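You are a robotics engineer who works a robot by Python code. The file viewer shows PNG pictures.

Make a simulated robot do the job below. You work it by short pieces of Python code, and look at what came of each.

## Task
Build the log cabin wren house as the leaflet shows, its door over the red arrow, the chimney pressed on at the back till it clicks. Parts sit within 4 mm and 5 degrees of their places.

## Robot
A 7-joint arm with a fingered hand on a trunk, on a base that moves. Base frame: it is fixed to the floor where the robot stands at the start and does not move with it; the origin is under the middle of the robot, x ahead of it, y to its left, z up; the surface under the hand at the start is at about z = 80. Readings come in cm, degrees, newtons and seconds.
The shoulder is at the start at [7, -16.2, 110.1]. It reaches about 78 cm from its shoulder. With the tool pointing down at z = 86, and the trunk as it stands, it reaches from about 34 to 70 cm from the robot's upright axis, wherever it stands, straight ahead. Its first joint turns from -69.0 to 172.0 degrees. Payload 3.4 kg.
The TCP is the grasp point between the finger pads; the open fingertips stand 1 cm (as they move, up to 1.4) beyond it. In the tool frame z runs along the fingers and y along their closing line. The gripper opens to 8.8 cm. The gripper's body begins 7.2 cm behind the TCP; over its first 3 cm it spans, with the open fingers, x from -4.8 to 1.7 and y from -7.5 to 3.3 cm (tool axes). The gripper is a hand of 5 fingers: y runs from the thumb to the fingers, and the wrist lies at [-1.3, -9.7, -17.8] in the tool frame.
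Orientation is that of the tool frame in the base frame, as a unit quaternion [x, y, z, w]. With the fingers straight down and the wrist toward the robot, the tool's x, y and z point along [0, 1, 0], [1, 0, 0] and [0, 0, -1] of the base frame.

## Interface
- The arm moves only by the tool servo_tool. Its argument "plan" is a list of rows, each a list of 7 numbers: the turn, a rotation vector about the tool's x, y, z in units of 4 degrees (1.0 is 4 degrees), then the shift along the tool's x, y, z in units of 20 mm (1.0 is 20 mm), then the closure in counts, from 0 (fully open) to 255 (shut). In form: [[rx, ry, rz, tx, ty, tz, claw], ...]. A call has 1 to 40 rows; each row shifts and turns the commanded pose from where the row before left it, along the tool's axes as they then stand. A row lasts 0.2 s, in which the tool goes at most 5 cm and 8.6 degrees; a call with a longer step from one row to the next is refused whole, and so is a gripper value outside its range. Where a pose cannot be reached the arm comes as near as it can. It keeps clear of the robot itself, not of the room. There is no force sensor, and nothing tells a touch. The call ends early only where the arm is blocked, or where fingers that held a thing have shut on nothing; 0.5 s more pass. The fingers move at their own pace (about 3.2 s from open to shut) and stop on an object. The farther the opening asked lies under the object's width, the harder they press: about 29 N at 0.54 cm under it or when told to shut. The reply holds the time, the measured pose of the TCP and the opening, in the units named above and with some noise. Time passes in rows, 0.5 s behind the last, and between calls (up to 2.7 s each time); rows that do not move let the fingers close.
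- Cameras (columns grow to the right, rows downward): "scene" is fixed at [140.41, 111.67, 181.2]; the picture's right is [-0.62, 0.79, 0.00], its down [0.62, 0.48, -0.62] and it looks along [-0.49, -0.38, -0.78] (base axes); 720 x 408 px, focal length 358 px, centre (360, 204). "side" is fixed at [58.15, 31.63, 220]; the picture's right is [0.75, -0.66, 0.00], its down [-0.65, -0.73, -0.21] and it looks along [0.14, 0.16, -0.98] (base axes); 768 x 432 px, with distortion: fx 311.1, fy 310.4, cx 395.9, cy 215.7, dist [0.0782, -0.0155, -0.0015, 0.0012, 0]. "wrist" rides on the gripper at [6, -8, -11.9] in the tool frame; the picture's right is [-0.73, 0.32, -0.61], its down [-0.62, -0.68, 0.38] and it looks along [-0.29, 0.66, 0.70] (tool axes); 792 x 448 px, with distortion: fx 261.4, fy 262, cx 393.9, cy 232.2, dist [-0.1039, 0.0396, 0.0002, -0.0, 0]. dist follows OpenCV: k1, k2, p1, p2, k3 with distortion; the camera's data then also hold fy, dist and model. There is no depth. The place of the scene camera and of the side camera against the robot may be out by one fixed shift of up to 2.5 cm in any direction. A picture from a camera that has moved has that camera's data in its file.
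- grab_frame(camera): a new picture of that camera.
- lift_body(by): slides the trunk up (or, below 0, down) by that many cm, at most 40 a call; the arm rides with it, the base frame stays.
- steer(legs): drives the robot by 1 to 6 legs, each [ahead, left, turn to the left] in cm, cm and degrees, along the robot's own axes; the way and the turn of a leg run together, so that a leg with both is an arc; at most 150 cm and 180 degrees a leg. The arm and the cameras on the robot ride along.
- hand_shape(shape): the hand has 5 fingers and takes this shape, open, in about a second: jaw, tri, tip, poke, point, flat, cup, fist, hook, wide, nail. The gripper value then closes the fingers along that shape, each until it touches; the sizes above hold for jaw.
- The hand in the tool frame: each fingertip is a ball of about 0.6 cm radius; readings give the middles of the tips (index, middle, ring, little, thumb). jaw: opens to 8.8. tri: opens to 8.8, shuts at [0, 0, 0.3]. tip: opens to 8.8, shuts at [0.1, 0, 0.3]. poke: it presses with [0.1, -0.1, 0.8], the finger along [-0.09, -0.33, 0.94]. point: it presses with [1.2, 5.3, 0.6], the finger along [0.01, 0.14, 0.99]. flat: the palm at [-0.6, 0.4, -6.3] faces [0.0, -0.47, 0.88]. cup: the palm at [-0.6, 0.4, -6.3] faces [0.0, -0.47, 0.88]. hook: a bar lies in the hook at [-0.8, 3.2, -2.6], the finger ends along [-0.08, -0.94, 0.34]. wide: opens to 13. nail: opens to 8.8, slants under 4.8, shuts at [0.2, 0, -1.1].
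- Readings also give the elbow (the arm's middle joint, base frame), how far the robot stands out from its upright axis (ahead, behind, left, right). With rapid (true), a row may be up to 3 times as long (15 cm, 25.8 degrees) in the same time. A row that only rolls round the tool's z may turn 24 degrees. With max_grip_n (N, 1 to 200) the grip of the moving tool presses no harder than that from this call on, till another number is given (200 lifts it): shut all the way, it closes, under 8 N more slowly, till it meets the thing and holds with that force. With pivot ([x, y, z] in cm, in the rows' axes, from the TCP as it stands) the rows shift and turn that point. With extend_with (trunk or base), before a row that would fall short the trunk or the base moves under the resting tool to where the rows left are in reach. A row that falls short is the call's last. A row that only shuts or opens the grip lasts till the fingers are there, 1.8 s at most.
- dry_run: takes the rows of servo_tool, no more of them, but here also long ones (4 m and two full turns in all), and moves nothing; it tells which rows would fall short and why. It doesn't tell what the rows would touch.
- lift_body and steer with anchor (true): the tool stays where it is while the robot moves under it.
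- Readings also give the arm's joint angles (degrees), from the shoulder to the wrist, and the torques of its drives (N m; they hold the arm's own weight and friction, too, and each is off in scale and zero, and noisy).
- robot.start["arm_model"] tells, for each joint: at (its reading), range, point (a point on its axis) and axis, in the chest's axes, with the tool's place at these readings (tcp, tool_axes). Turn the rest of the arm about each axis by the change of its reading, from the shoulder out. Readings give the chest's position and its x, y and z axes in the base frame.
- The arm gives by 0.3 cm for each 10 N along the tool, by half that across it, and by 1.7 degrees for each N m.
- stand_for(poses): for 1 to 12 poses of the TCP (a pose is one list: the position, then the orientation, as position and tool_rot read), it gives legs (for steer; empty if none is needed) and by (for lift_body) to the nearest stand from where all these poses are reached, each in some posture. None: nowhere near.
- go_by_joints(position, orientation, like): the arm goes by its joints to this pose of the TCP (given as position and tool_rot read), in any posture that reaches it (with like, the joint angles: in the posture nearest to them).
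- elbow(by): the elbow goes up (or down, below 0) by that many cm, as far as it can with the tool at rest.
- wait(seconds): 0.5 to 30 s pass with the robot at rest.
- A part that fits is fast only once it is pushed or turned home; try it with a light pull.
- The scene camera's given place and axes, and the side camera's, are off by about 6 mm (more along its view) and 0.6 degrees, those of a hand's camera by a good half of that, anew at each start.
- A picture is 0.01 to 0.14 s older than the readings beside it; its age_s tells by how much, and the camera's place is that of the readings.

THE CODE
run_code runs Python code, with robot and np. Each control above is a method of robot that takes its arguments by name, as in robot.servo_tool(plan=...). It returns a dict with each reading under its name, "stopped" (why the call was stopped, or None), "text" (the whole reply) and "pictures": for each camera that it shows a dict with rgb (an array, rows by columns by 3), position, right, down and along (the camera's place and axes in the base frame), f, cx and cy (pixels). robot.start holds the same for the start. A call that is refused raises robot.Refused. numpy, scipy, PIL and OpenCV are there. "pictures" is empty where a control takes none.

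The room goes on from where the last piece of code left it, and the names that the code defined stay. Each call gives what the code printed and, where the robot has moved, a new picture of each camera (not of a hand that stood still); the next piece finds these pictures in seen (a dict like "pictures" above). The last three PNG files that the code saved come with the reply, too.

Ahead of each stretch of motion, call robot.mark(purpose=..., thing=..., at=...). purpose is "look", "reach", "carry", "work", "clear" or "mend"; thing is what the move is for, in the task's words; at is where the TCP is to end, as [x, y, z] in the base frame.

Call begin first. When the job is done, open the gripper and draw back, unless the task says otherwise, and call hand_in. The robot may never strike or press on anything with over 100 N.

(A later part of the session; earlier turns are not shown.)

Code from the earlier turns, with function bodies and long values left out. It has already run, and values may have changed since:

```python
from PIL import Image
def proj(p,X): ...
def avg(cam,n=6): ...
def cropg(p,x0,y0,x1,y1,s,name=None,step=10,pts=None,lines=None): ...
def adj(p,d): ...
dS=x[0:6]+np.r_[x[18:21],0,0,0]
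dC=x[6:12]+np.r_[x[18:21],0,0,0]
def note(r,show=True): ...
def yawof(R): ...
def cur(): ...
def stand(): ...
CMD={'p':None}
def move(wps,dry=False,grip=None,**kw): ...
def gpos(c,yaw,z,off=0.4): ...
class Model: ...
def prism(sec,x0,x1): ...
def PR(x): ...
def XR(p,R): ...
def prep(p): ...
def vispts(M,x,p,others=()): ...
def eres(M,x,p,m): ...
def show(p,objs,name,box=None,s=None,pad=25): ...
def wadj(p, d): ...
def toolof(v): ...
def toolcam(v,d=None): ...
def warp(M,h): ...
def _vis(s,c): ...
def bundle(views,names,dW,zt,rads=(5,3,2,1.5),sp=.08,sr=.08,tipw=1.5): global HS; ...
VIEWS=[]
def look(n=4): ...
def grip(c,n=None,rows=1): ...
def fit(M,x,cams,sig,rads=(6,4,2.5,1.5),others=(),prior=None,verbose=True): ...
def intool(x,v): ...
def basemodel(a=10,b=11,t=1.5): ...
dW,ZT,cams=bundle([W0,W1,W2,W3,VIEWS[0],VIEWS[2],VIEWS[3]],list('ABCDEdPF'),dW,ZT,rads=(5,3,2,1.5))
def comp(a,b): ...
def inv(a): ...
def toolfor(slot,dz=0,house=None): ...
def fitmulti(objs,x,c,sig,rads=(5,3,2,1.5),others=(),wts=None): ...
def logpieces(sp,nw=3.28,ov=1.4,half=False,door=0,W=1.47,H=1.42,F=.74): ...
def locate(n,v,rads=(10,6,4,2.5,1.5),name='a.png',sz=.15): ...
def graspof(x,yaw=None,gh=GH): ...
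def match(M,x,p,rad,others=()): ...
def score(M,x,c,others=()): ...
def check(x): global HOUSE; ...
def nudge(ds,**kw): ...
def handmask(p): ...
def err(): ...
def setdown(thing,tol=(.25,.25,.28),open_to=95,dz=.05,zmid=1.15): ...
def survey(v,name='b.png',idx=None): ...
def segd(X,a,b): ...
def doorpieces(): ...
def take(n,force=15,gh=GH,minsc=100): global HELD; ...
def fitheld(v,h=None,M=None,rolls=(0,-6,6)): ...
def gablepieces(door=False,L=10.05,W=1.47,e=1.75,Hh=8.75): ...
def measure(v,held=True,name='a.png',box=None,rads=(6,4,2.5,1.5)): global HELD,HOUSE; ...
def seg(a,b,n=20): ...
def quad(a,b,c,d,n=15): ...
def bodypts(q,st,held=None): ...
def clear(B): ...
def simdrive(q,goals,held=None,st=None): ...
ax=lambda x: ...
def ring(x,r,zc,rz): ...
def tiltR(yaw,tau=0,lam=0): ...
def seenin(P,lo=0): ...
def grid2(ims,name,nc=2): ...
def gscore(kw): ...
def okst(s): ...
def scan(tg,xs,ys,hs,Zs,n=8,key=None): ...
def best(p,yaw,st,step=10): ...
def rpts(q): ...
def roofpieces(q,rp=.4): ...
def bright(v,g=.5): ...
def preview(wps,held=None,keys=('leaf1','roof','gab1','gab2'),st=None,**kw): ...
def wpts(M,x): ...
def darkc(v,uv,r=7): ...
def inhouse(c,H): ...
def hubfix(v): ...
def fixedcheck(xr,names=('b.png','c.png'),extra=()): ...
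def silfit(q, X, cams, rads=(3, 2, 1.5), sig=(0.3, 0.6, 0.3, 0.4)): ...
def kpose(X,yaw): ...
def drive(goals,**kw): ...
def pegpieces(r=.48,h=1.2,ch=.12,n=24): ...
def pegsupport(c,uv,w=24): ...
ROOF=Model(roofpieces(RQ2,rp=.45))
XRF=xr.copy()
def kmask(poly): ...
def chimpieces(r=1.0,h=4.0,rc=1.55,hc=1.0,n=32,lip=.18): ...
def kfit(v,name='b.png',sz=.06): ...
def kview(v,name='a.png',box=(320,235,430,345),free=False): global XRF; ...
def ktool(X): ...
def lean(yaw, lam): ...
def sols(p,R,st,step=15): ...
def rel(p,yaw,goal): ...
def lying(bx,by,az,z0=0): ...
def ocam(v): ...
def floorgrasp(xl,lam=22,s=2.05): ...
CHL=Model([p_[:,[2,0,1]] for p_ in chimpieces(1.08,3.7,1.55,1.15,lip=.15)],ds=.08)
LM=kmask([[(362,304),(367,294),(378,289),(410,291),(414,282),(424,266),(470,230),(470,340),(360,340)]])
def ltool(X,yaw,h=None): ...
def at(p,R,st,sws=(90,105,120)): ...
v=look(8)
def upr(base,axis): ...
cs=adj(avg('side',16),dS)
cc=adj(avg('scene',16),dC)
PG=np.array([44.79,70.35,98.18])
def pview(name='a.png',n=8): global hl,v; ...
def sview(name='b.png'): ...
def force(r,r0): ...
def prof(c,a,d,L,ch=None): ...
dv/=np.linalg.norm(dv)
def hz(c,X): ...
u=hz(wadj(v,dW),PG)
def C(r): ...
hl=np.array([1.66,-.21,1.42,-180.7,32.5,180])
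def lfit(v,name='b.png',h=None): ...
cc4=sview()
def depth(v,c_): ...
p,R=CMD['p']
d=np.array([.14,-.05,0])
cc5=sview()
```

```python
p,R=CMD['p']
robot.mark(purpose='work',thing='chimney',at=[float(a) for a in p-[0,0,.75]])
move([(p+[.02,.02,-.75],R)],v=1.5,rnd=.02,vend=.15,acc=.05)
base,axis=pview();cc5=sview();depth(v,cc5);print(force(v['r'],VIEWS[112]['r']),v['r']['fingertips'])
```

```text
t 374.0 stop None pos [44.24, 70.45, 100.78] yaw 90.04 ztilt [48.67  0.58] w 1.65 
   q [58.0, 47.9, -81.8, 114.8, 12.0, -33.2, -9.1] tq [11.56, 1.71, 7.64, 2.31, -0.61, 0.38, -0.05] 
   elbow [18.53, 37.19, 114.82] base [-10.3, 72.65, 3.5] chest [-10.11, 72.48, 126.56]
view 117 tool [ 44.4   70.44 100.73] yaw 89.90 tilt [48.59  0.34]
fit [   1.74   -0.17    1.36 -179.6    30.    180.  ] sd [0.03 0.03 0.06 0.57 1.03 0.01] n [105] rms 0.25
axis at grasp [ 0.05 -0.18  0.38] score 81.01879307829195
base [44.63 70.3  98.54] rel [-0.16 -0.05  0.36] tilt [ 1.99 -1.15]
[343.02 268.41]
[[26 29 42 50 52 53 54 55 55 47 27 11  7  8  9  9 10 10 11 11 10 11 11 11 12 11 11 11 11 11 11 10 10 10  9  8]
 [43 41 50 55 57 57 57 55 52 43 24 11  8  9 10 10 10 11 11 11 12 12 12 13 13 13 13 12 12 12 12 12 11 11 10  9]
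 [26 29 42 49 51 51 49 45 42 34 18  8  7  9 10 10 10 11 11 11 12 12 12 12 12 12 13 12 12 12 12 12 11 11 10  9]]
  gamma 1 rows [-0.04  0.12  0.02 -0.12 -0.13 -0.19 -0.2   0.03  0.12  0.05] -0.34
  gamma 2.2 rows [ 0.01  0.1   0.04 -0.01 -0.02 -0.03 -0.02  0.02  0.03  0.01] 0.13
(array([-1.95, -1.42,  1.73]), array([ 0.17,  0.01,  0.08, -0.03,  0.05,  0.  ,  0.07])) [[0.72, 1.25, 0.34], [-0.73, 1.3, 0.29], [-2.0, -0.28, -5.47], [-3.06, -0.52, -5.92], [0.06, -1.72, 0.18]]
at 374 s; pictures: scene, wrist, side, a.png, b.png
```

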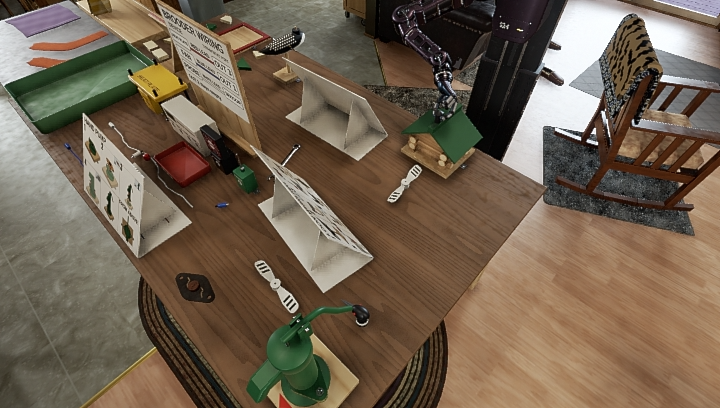

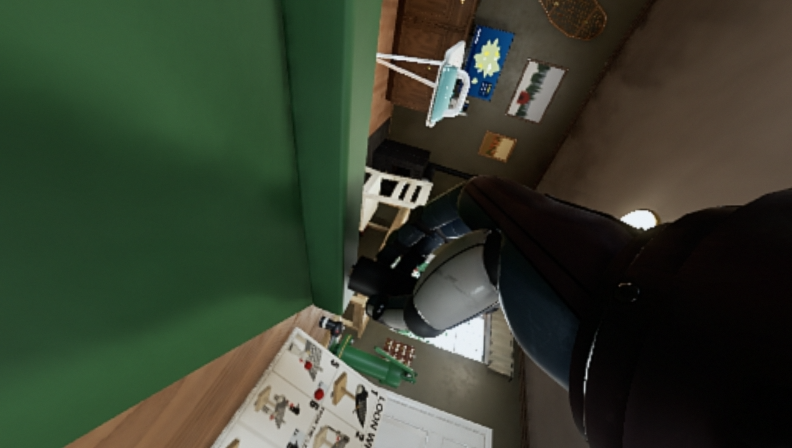

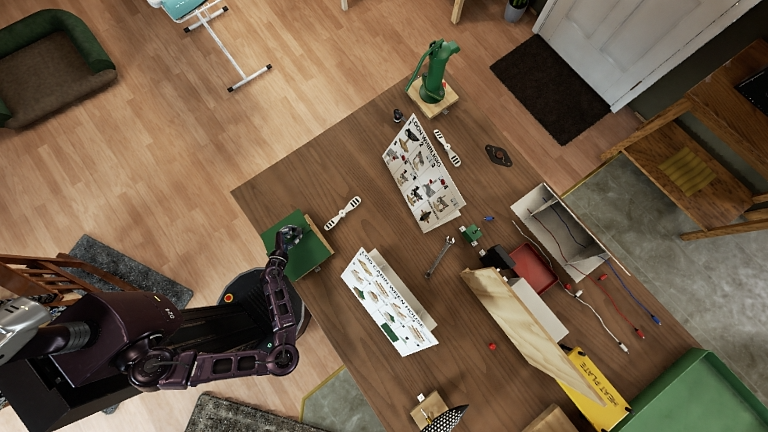

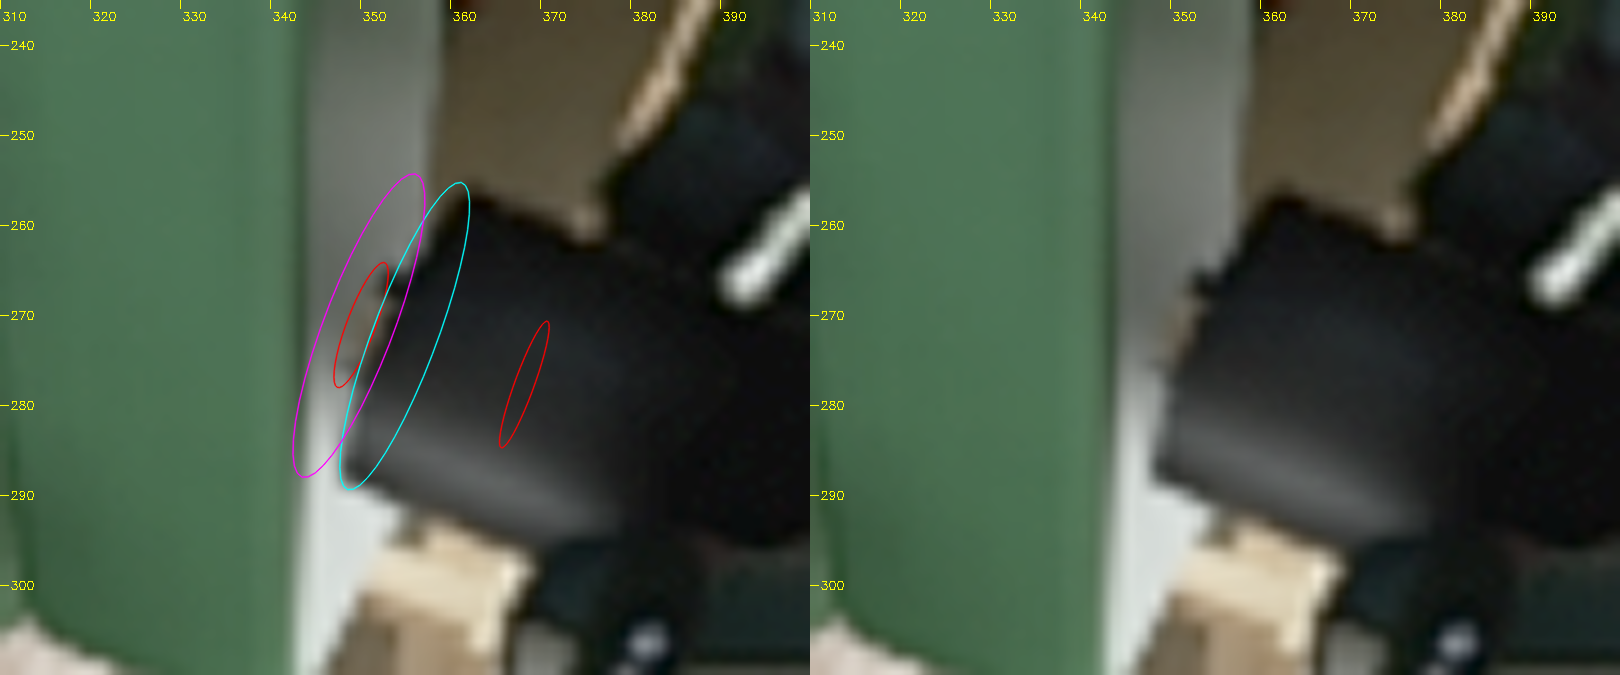

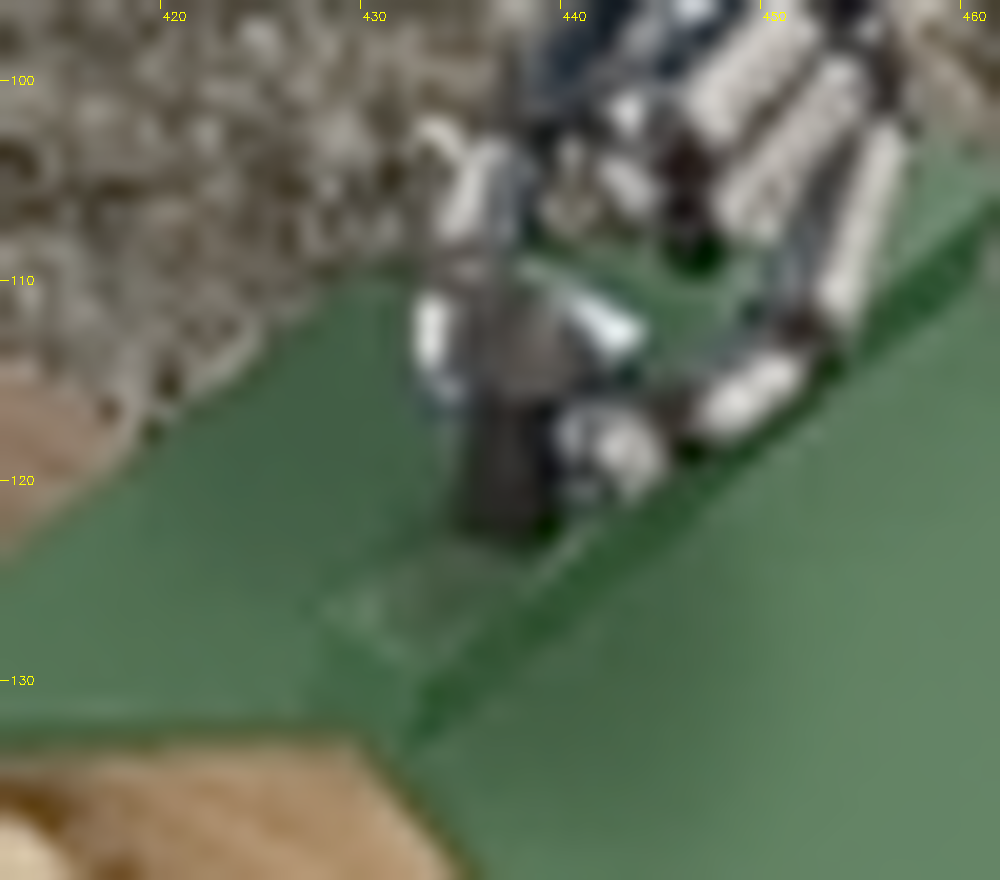

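```python
p,R=CMD['p'];PZ0=p.copy();RF0=v['r']
robot.mark(purpose='work',thing='chimney',at=[float(a) for a in p-[0,0,.3]])
move([(p+[0,0,-.7],R)],v=1.5,rnd=.02,vend=.15,acc=.05,grip=9)
base,axis=pview();cc5=sview();print(force(v['r'],RF0),v['r']['fingertips'])
```

```text
t 375.2 stop None pos [44.18, 70.6, 100.38] yaw 89.93 ztilt [48.75  0.38] w 1.51 
   q [56.8, 47.4, -81.4, 114.2, 10.6, -32.9, -8.9] tq [9.31, 1.6, 4.92, 1.69, 0.09, -0.02, 0.03] 
   elbow [18.32, 37.53, 114.47] base [-10.3, 72.65, 3.5] chest [-10.18, 72.51, 126.68]
view 118 tool [ 44.25  70.72 100.17] yaw 89.94 tilt [48.74  0.35]
fit [   1.45   -0.22    1.39 -179.82   33.51  180.  ] sd [0.03 0.04 0.06 0.65 1.14 0.01] n [97] rms 0.38
axis at grasp [-0.17 -0.22  0.31] score 69.37382179021768
base [44.66 70.53 98.21] rel [-0.13  0.18  0.03] tilt [-1.8 -0.9]
(array([ 0.84, -0.12,  5.61]), array([-0.62,  0.27,  0.23, -0.06, -0.05,  0.04,  0.06])) [[0.72, 1.1, 0.26], [-0.76, 1.21, 0.42], [-2.0, -0.28, -5.47], [-3.06, -0.52, -5.92], [-0.17, -1.65, 0.15]]
at 375 s; pictures: scene, wrist, side, a.png, b.png
```

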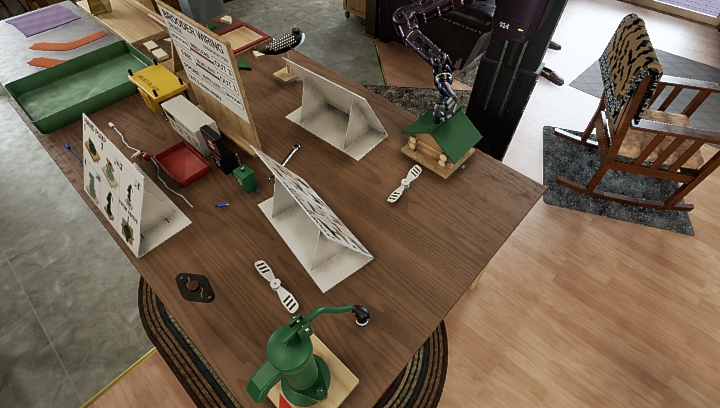

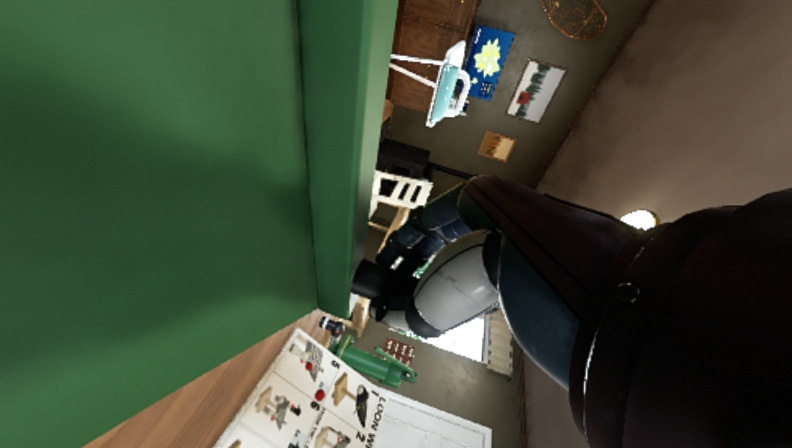

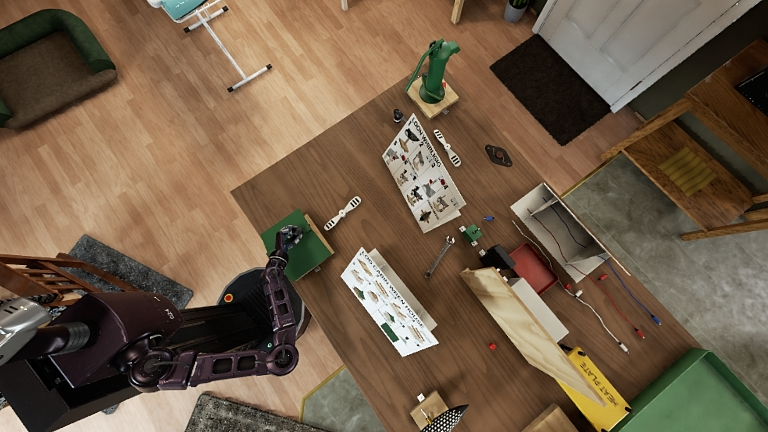

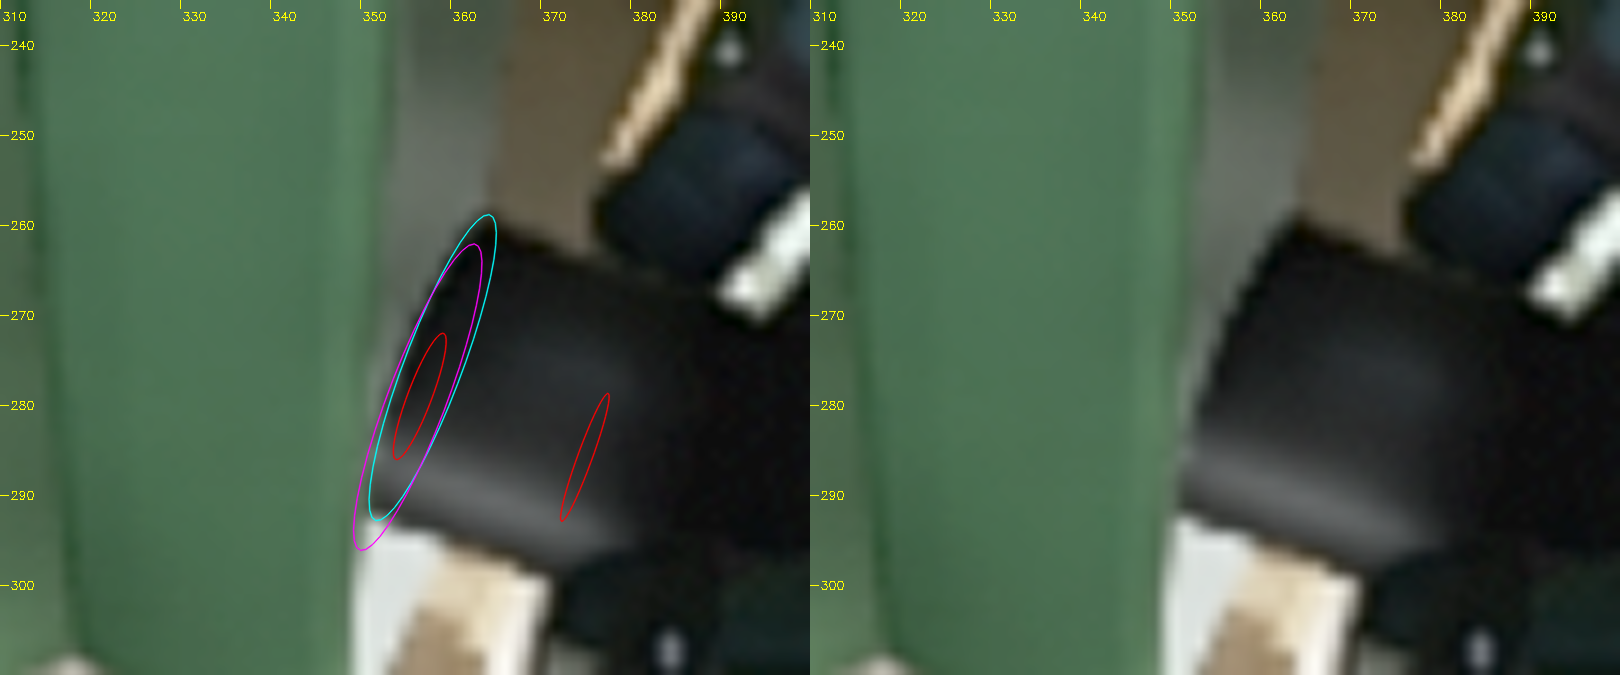

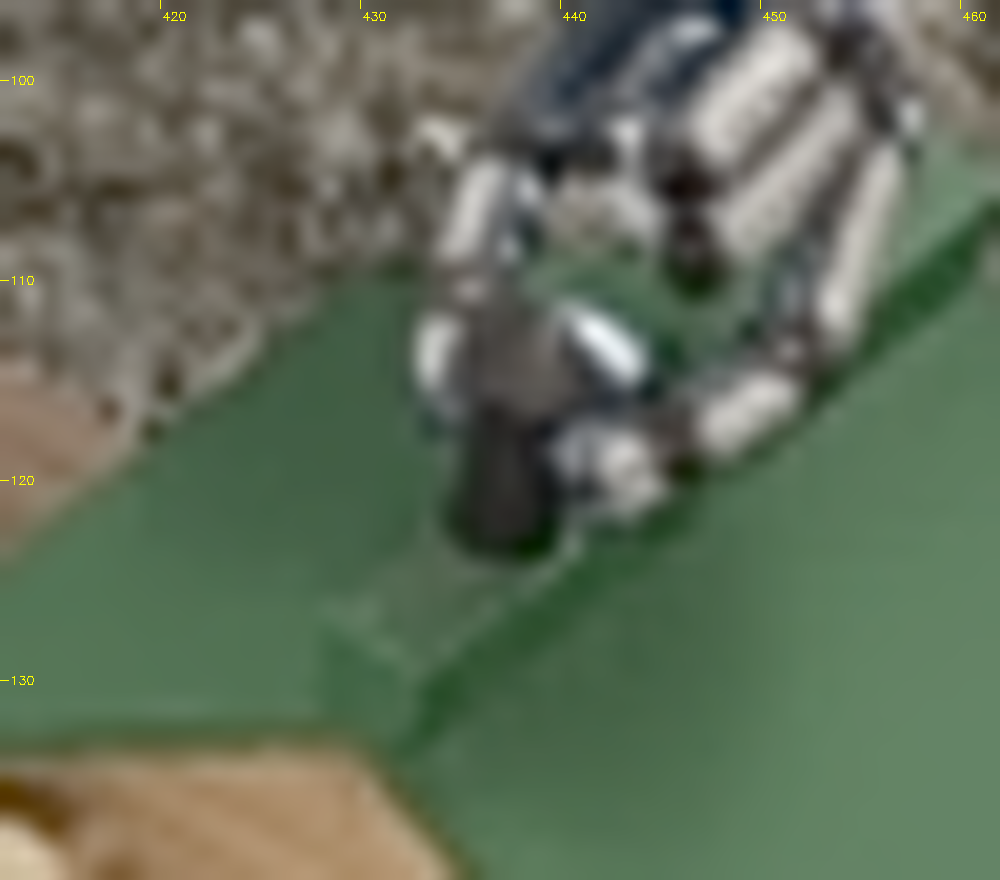

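```python
p,R=CMD['p'];DP=np.array([-.27,-.14,-.55])
robot.mark(purpose='work',thing='chimney',at=[float(a) for a in p+DP*.5])
move([(p+DP,R)],v=1.5,rnd=.02,vend=.15,acc=.05,grip=12)
base,axis=pview();cc5=sview();print(force(v['r'],VIEWS[112]['r']),v['r']['fingertips'])
```

```text
t 376.4 stop None pos [43.92, 70.46, 100.01] yaw 90.05 ztilt [48.81  0.58] w 1.51 
   q [56.0, 47.7, -81.1, 114.2, 9.7, -32.3, -8.7] tq [6.23, 3.39, 2.64, 1.22, 0.61, -0.48, 0.11] 
   elbow [17.98, 37.46, 114.32] base [-10.29, 72.65, 3.5] chest [-10.28, 72.58, 126.64]
view 119 tool [44.23 70.46 99.79] yaw 90.05 tilt [48.83  0.56]
fit [   1.47   -0.23    1.43 -179.84   34.07  180.  ] sd [0.04 0.04 0.06 0.67 1.26 0.01] n [88] rms 0.34
axis at grasp [-0.14 -0.24  0.34] score 51.582556093184174
base [44.69 70.26 97.78] rel [-0.1  -0.09 -0.4 ] tilt [-2.52 -1.12]
(array([ 2.69,  1.35, 10.72]), array([ 0.  , -0.22,  0.36, -0.  ,  0.08, -0.03,  0.17])) [[0.8, 0.9, 0.33], [-0.93, 1.27, 0.33], [-2.0, -0.28, -5.47], [-3.06, -0.52, -5.92], [-0.2, -1.56, 0.25]]
at 376 s; pictures: scene, wrist, side, a.png, b.png
```

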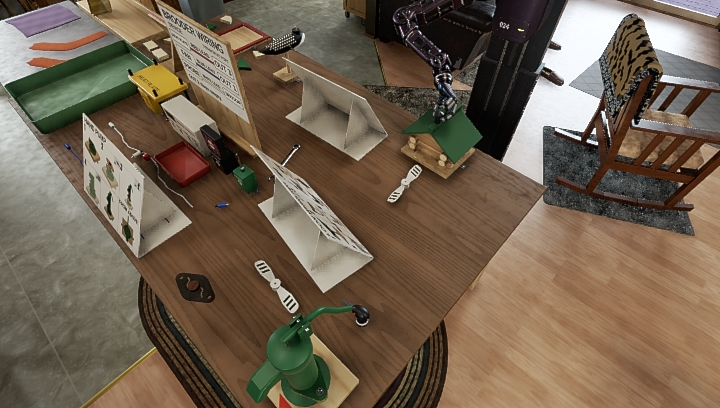

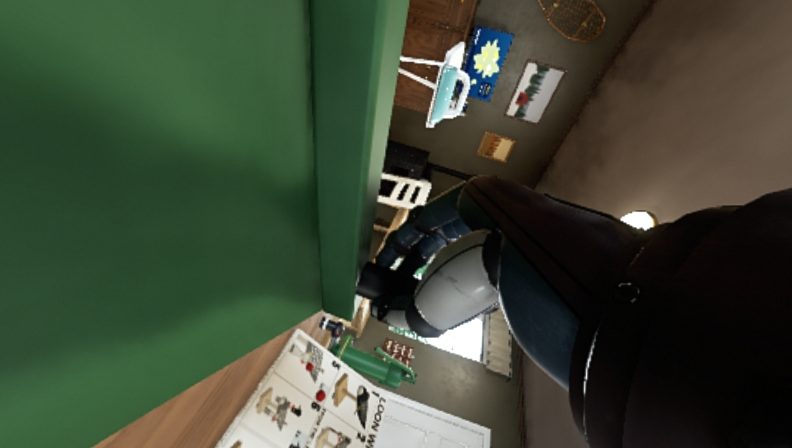

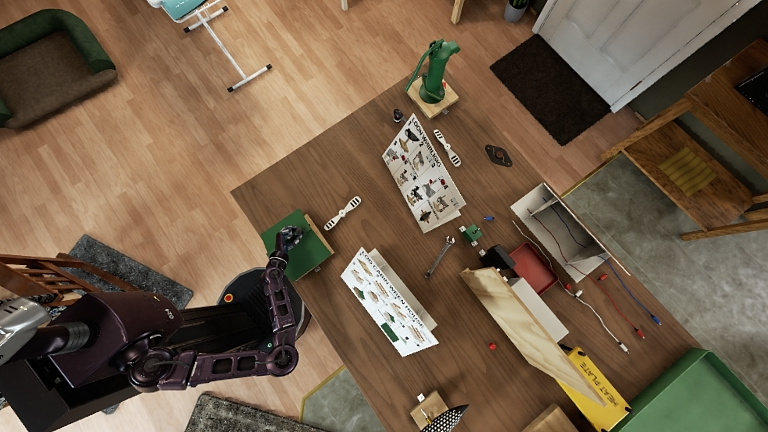

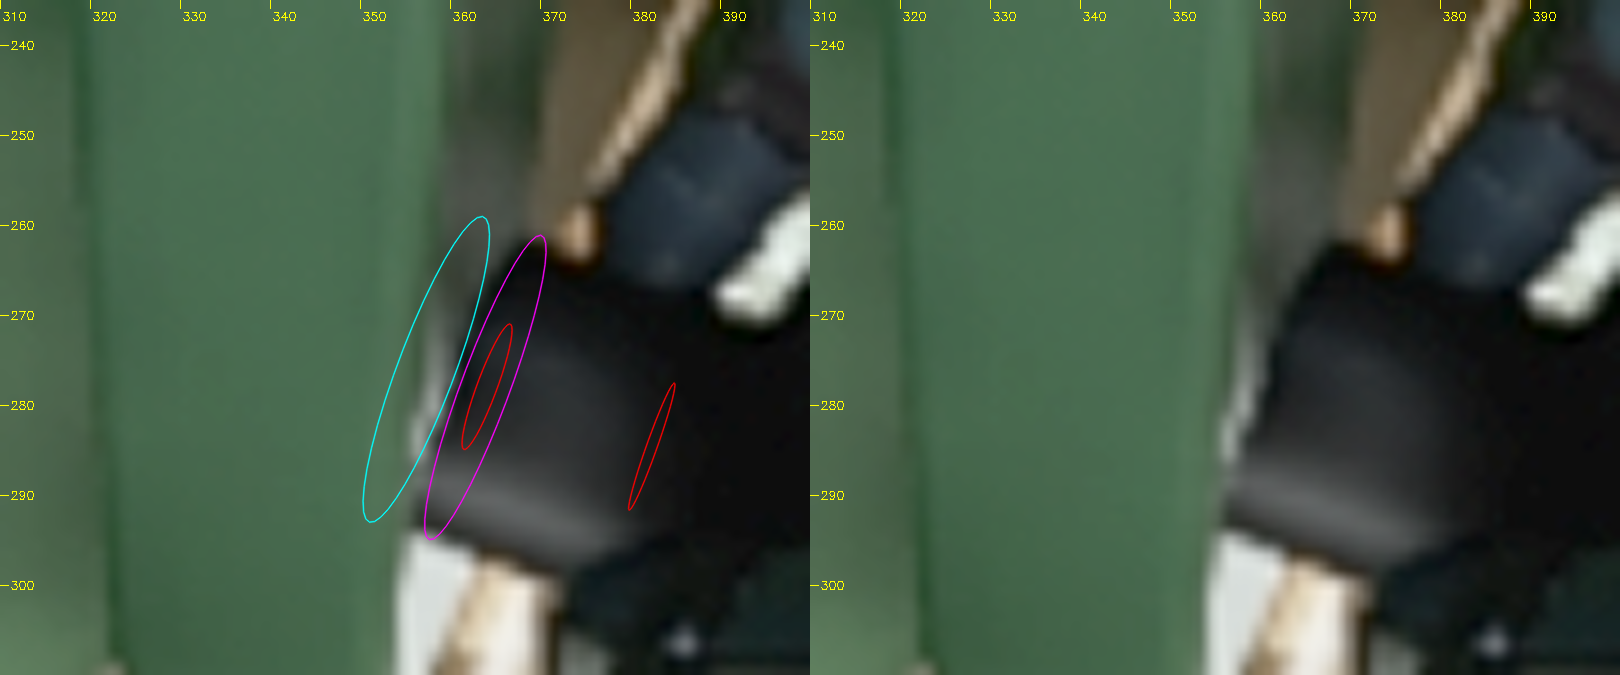

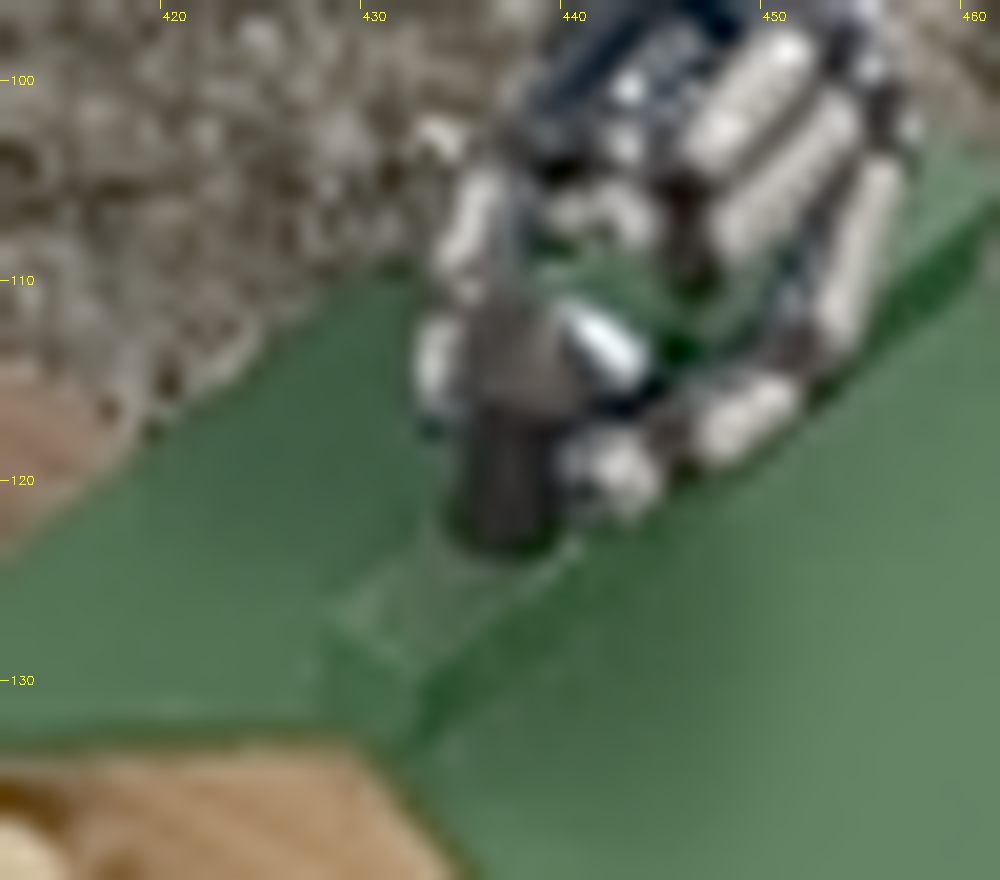

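```python
def roofnow(n=12):
    out=[]
    for cam,dd in (('side',dS),('scene',dC)):
        c_=adj(avg(cam,n),dd);out.append(c_)
        fit(ROOF,np.r_[XRF[:4],0,0],c_,[.5,.5,.02,.3,.05,.05],rads=(3,2,1.5))
    return out
cs6,cc6=roofnow()
fixedcheck(np.r_[XRF[:4],0,0])
Image.fromarray(np.vstack([np.hstack([cropg(bright(c_,.7),395,90,490,185,7,None,10) for c_ in (cc,cc6)]),np.hstack([cropg(bright(c_,.7),250,195,345,290,7,None,10) for c_ in (cs,cs6)])])).save('a.png')
```

```text
fit [39.35 70.51 95.86 -4.19  0.   -0.  ] sd [0.05 0.06 0.02 0.23 0.05 0.05] n [834] rms 0.17
fit [39.51 70.61 95.86 -4.15  0.01 -0.  ] sd [0.08 0.05 0.02 0.23 0.05 0.05] n [803] rms 0.16
house [39.14 70.65 81.5  -4.64  0.    0.  ] sd [0.07 0.08 0.02 0.1  0.05 0.05] n [475, 0, 0, 21, 0, 0, 0, 0, 0, 0, 0] rms 0.14
fit [39.36 70.53 95.86 -4.24  0.14 -0.03] sd [0.05 0.06 0.02 0.34 0.29 0.26] n [839] rms 0.18
side roof in house [ 0.23 -0.1  14.36  0.4   0.14 -0.03]
house [39.14 70.59 81.5  -4.64  0.01 -0.  ] sd [0.07 0.06 0.02 0.1  0.05 0.05] n [492, 96, 12, 70, 61, 0, 83, 68, 86, 0, 66] rms 0.23
fit [39.59 70.6  95.86 -4.34  0.34 -0.02] sd [0.08 0.06 0.02 0.36 0.25 0.24] n [815] rms 0.19
scene roof in house [ 0.45  0.05 14.36  0.31  0.33 -0.02]
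at 376 s; pictures: b.png, c.png, a.png
```

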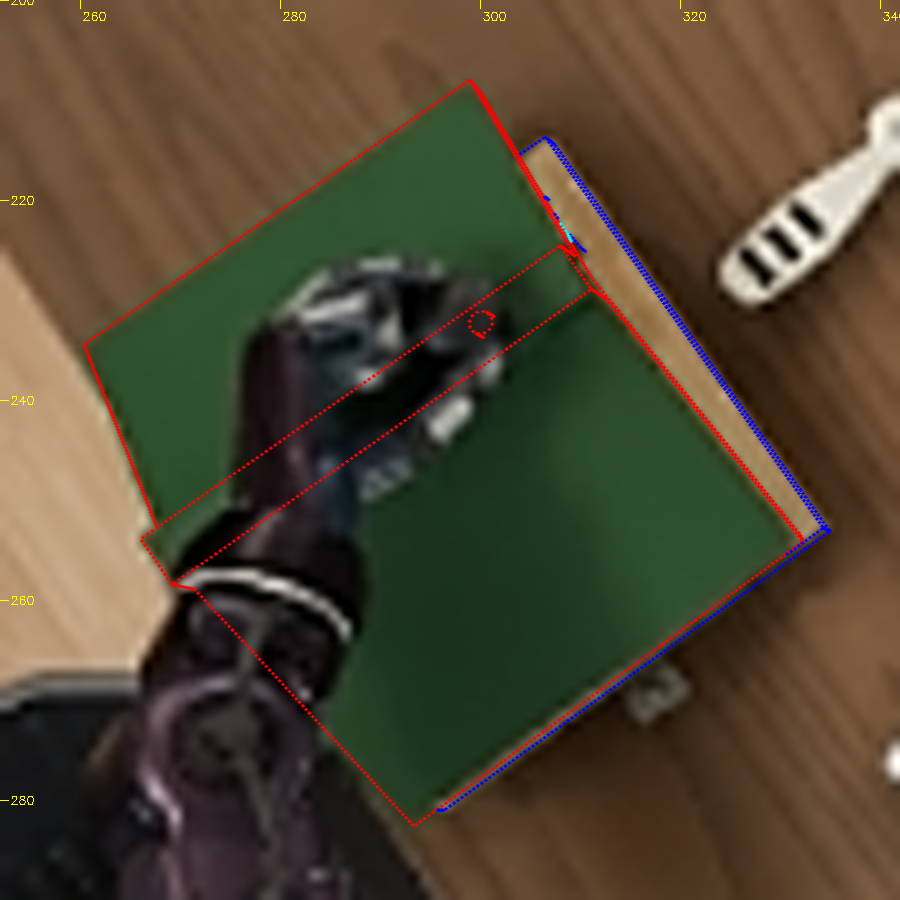

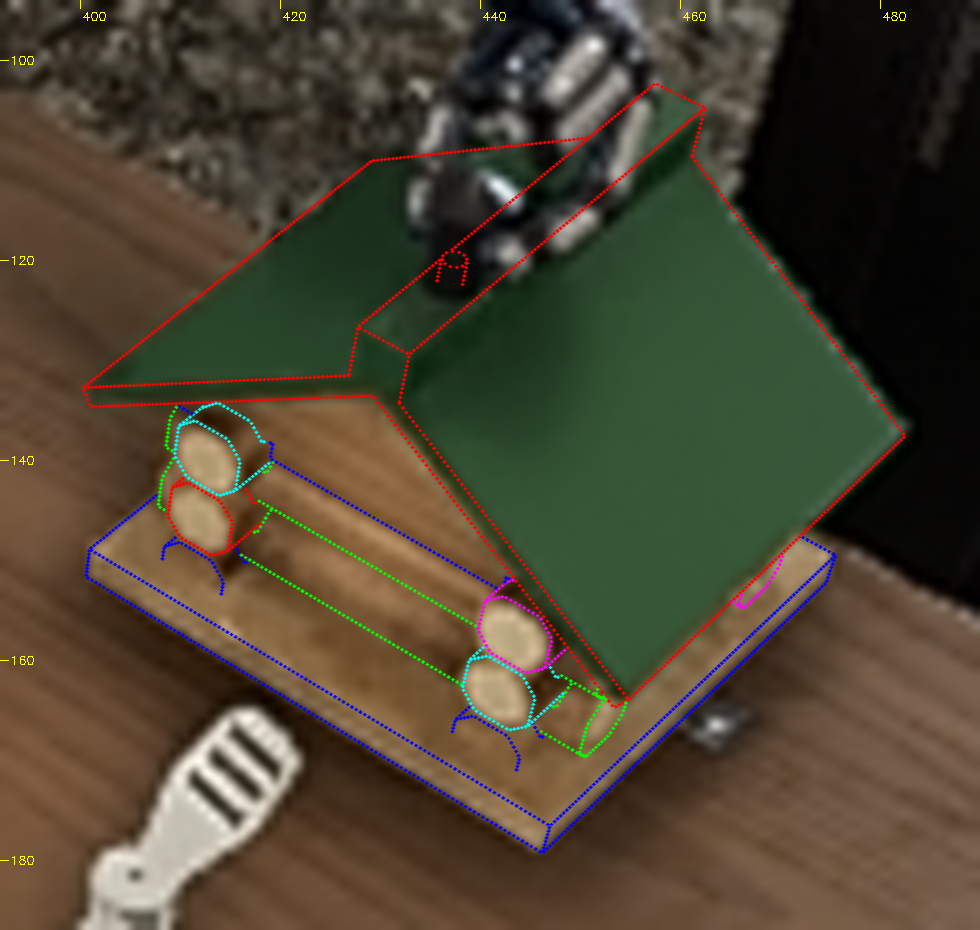

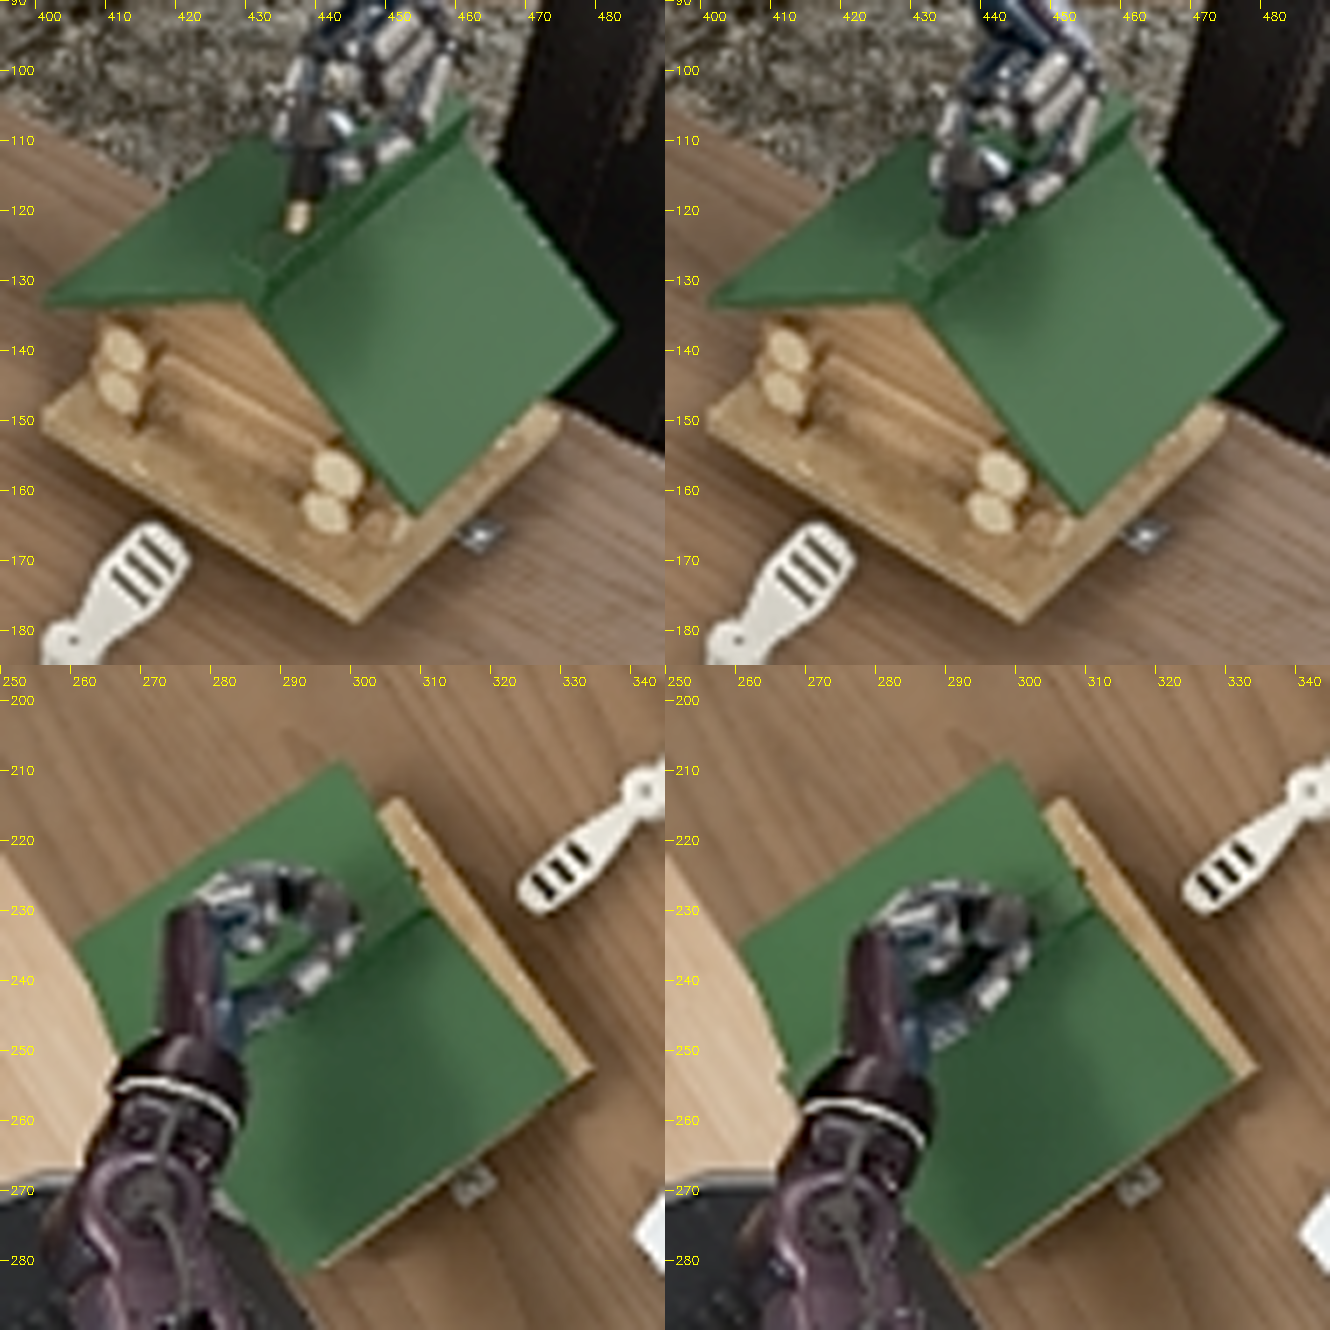

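```python
p,R=CMD['p'];DP=np.array([.15,.14,1.08])
robot.mark(purpose='work',thing='chimney',at=[float(a) for a in p+DP*.7])
move([(p+DP,R)],v=1.5,rnd=.02,vend=.15,acc=.08,grip=9)
hl=np.array([1.45,-.2,1.25,-180,31,180])
base,axis=pview();cc5=sview();print(force(v['r'],VIEWS[112]['r']),v['r']['fingertips'])
cs7,cc7=roofnow()
Image.fromarray(np.vstack([np.hstack([cropg(bright(c_,.7),395,90,490,185,7,None,10) for c_ in (cc6,cc7)]),np.hstack([cropg(bright(c_,.7),250,195,345,290,7,None,10) for c_ in (cs6,cs7)])])).save('c.png')
```

```text
t 377.6 stop None pos [44.18, 70.32, 100.51] yaw 90.03 ztilt [48.59  0.43] w 1.45 
   q [57.7, 48.0, -81.7, 114.9, 11.9, -33.3, -9.4] tq [13.46, 1.71, 8.11, 3.05, -0.65, 0.48, -0.06] 
   elbow [18.91, 37.49, 114.81] base [-10.3, 72.65, 3.5] chest [-10.18, 72.55, 126.76]
view 120 tool [ 44.19  70.36 100.5 ] yaw 89.99 tilt [48.58  0.3 ]
fit [   1.28   -0.26    1.37 -180.17   34.74  180.  ] sd [0.03 0.04 0.06 0.65 1.13 0.01] n [92] rms 0.23
axis at grasp [-0.32 -0.26  0.26] score 69.7676834529417
base [44.68 70.12 98.69] rel [-0.11 -0.23  0.51] tilt [-2.72 -0.44]
(array([ 0.18, -0.11, -1.23]), array([-0.9 ,  0.28,  0.34, -0.05, -0.06,  0.04,  0.05])) [[0.68, 1.07, 0.31], [-0.81, 1.36, 0.41], [-2.0, -0.28, -5.47], [-3.06, -0.52, -5.92], [0.13, -1.66, 0.15]]
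fit [39.67 70.57 95.86 -4.31  0.   -0.  ] sd [0.05 0.06 0.02 0.23 0.05 0.05] n [832] rms 0.17
fit [39.6  70.36 95.86 -4.56 -0.   -0.01] sd [0.08 0.06 0.02 0.23 0.05 0.05] n [828] rms 0.22
at 378 s; pictures: scene, wrist, side, a.png, b.png, c.png
```

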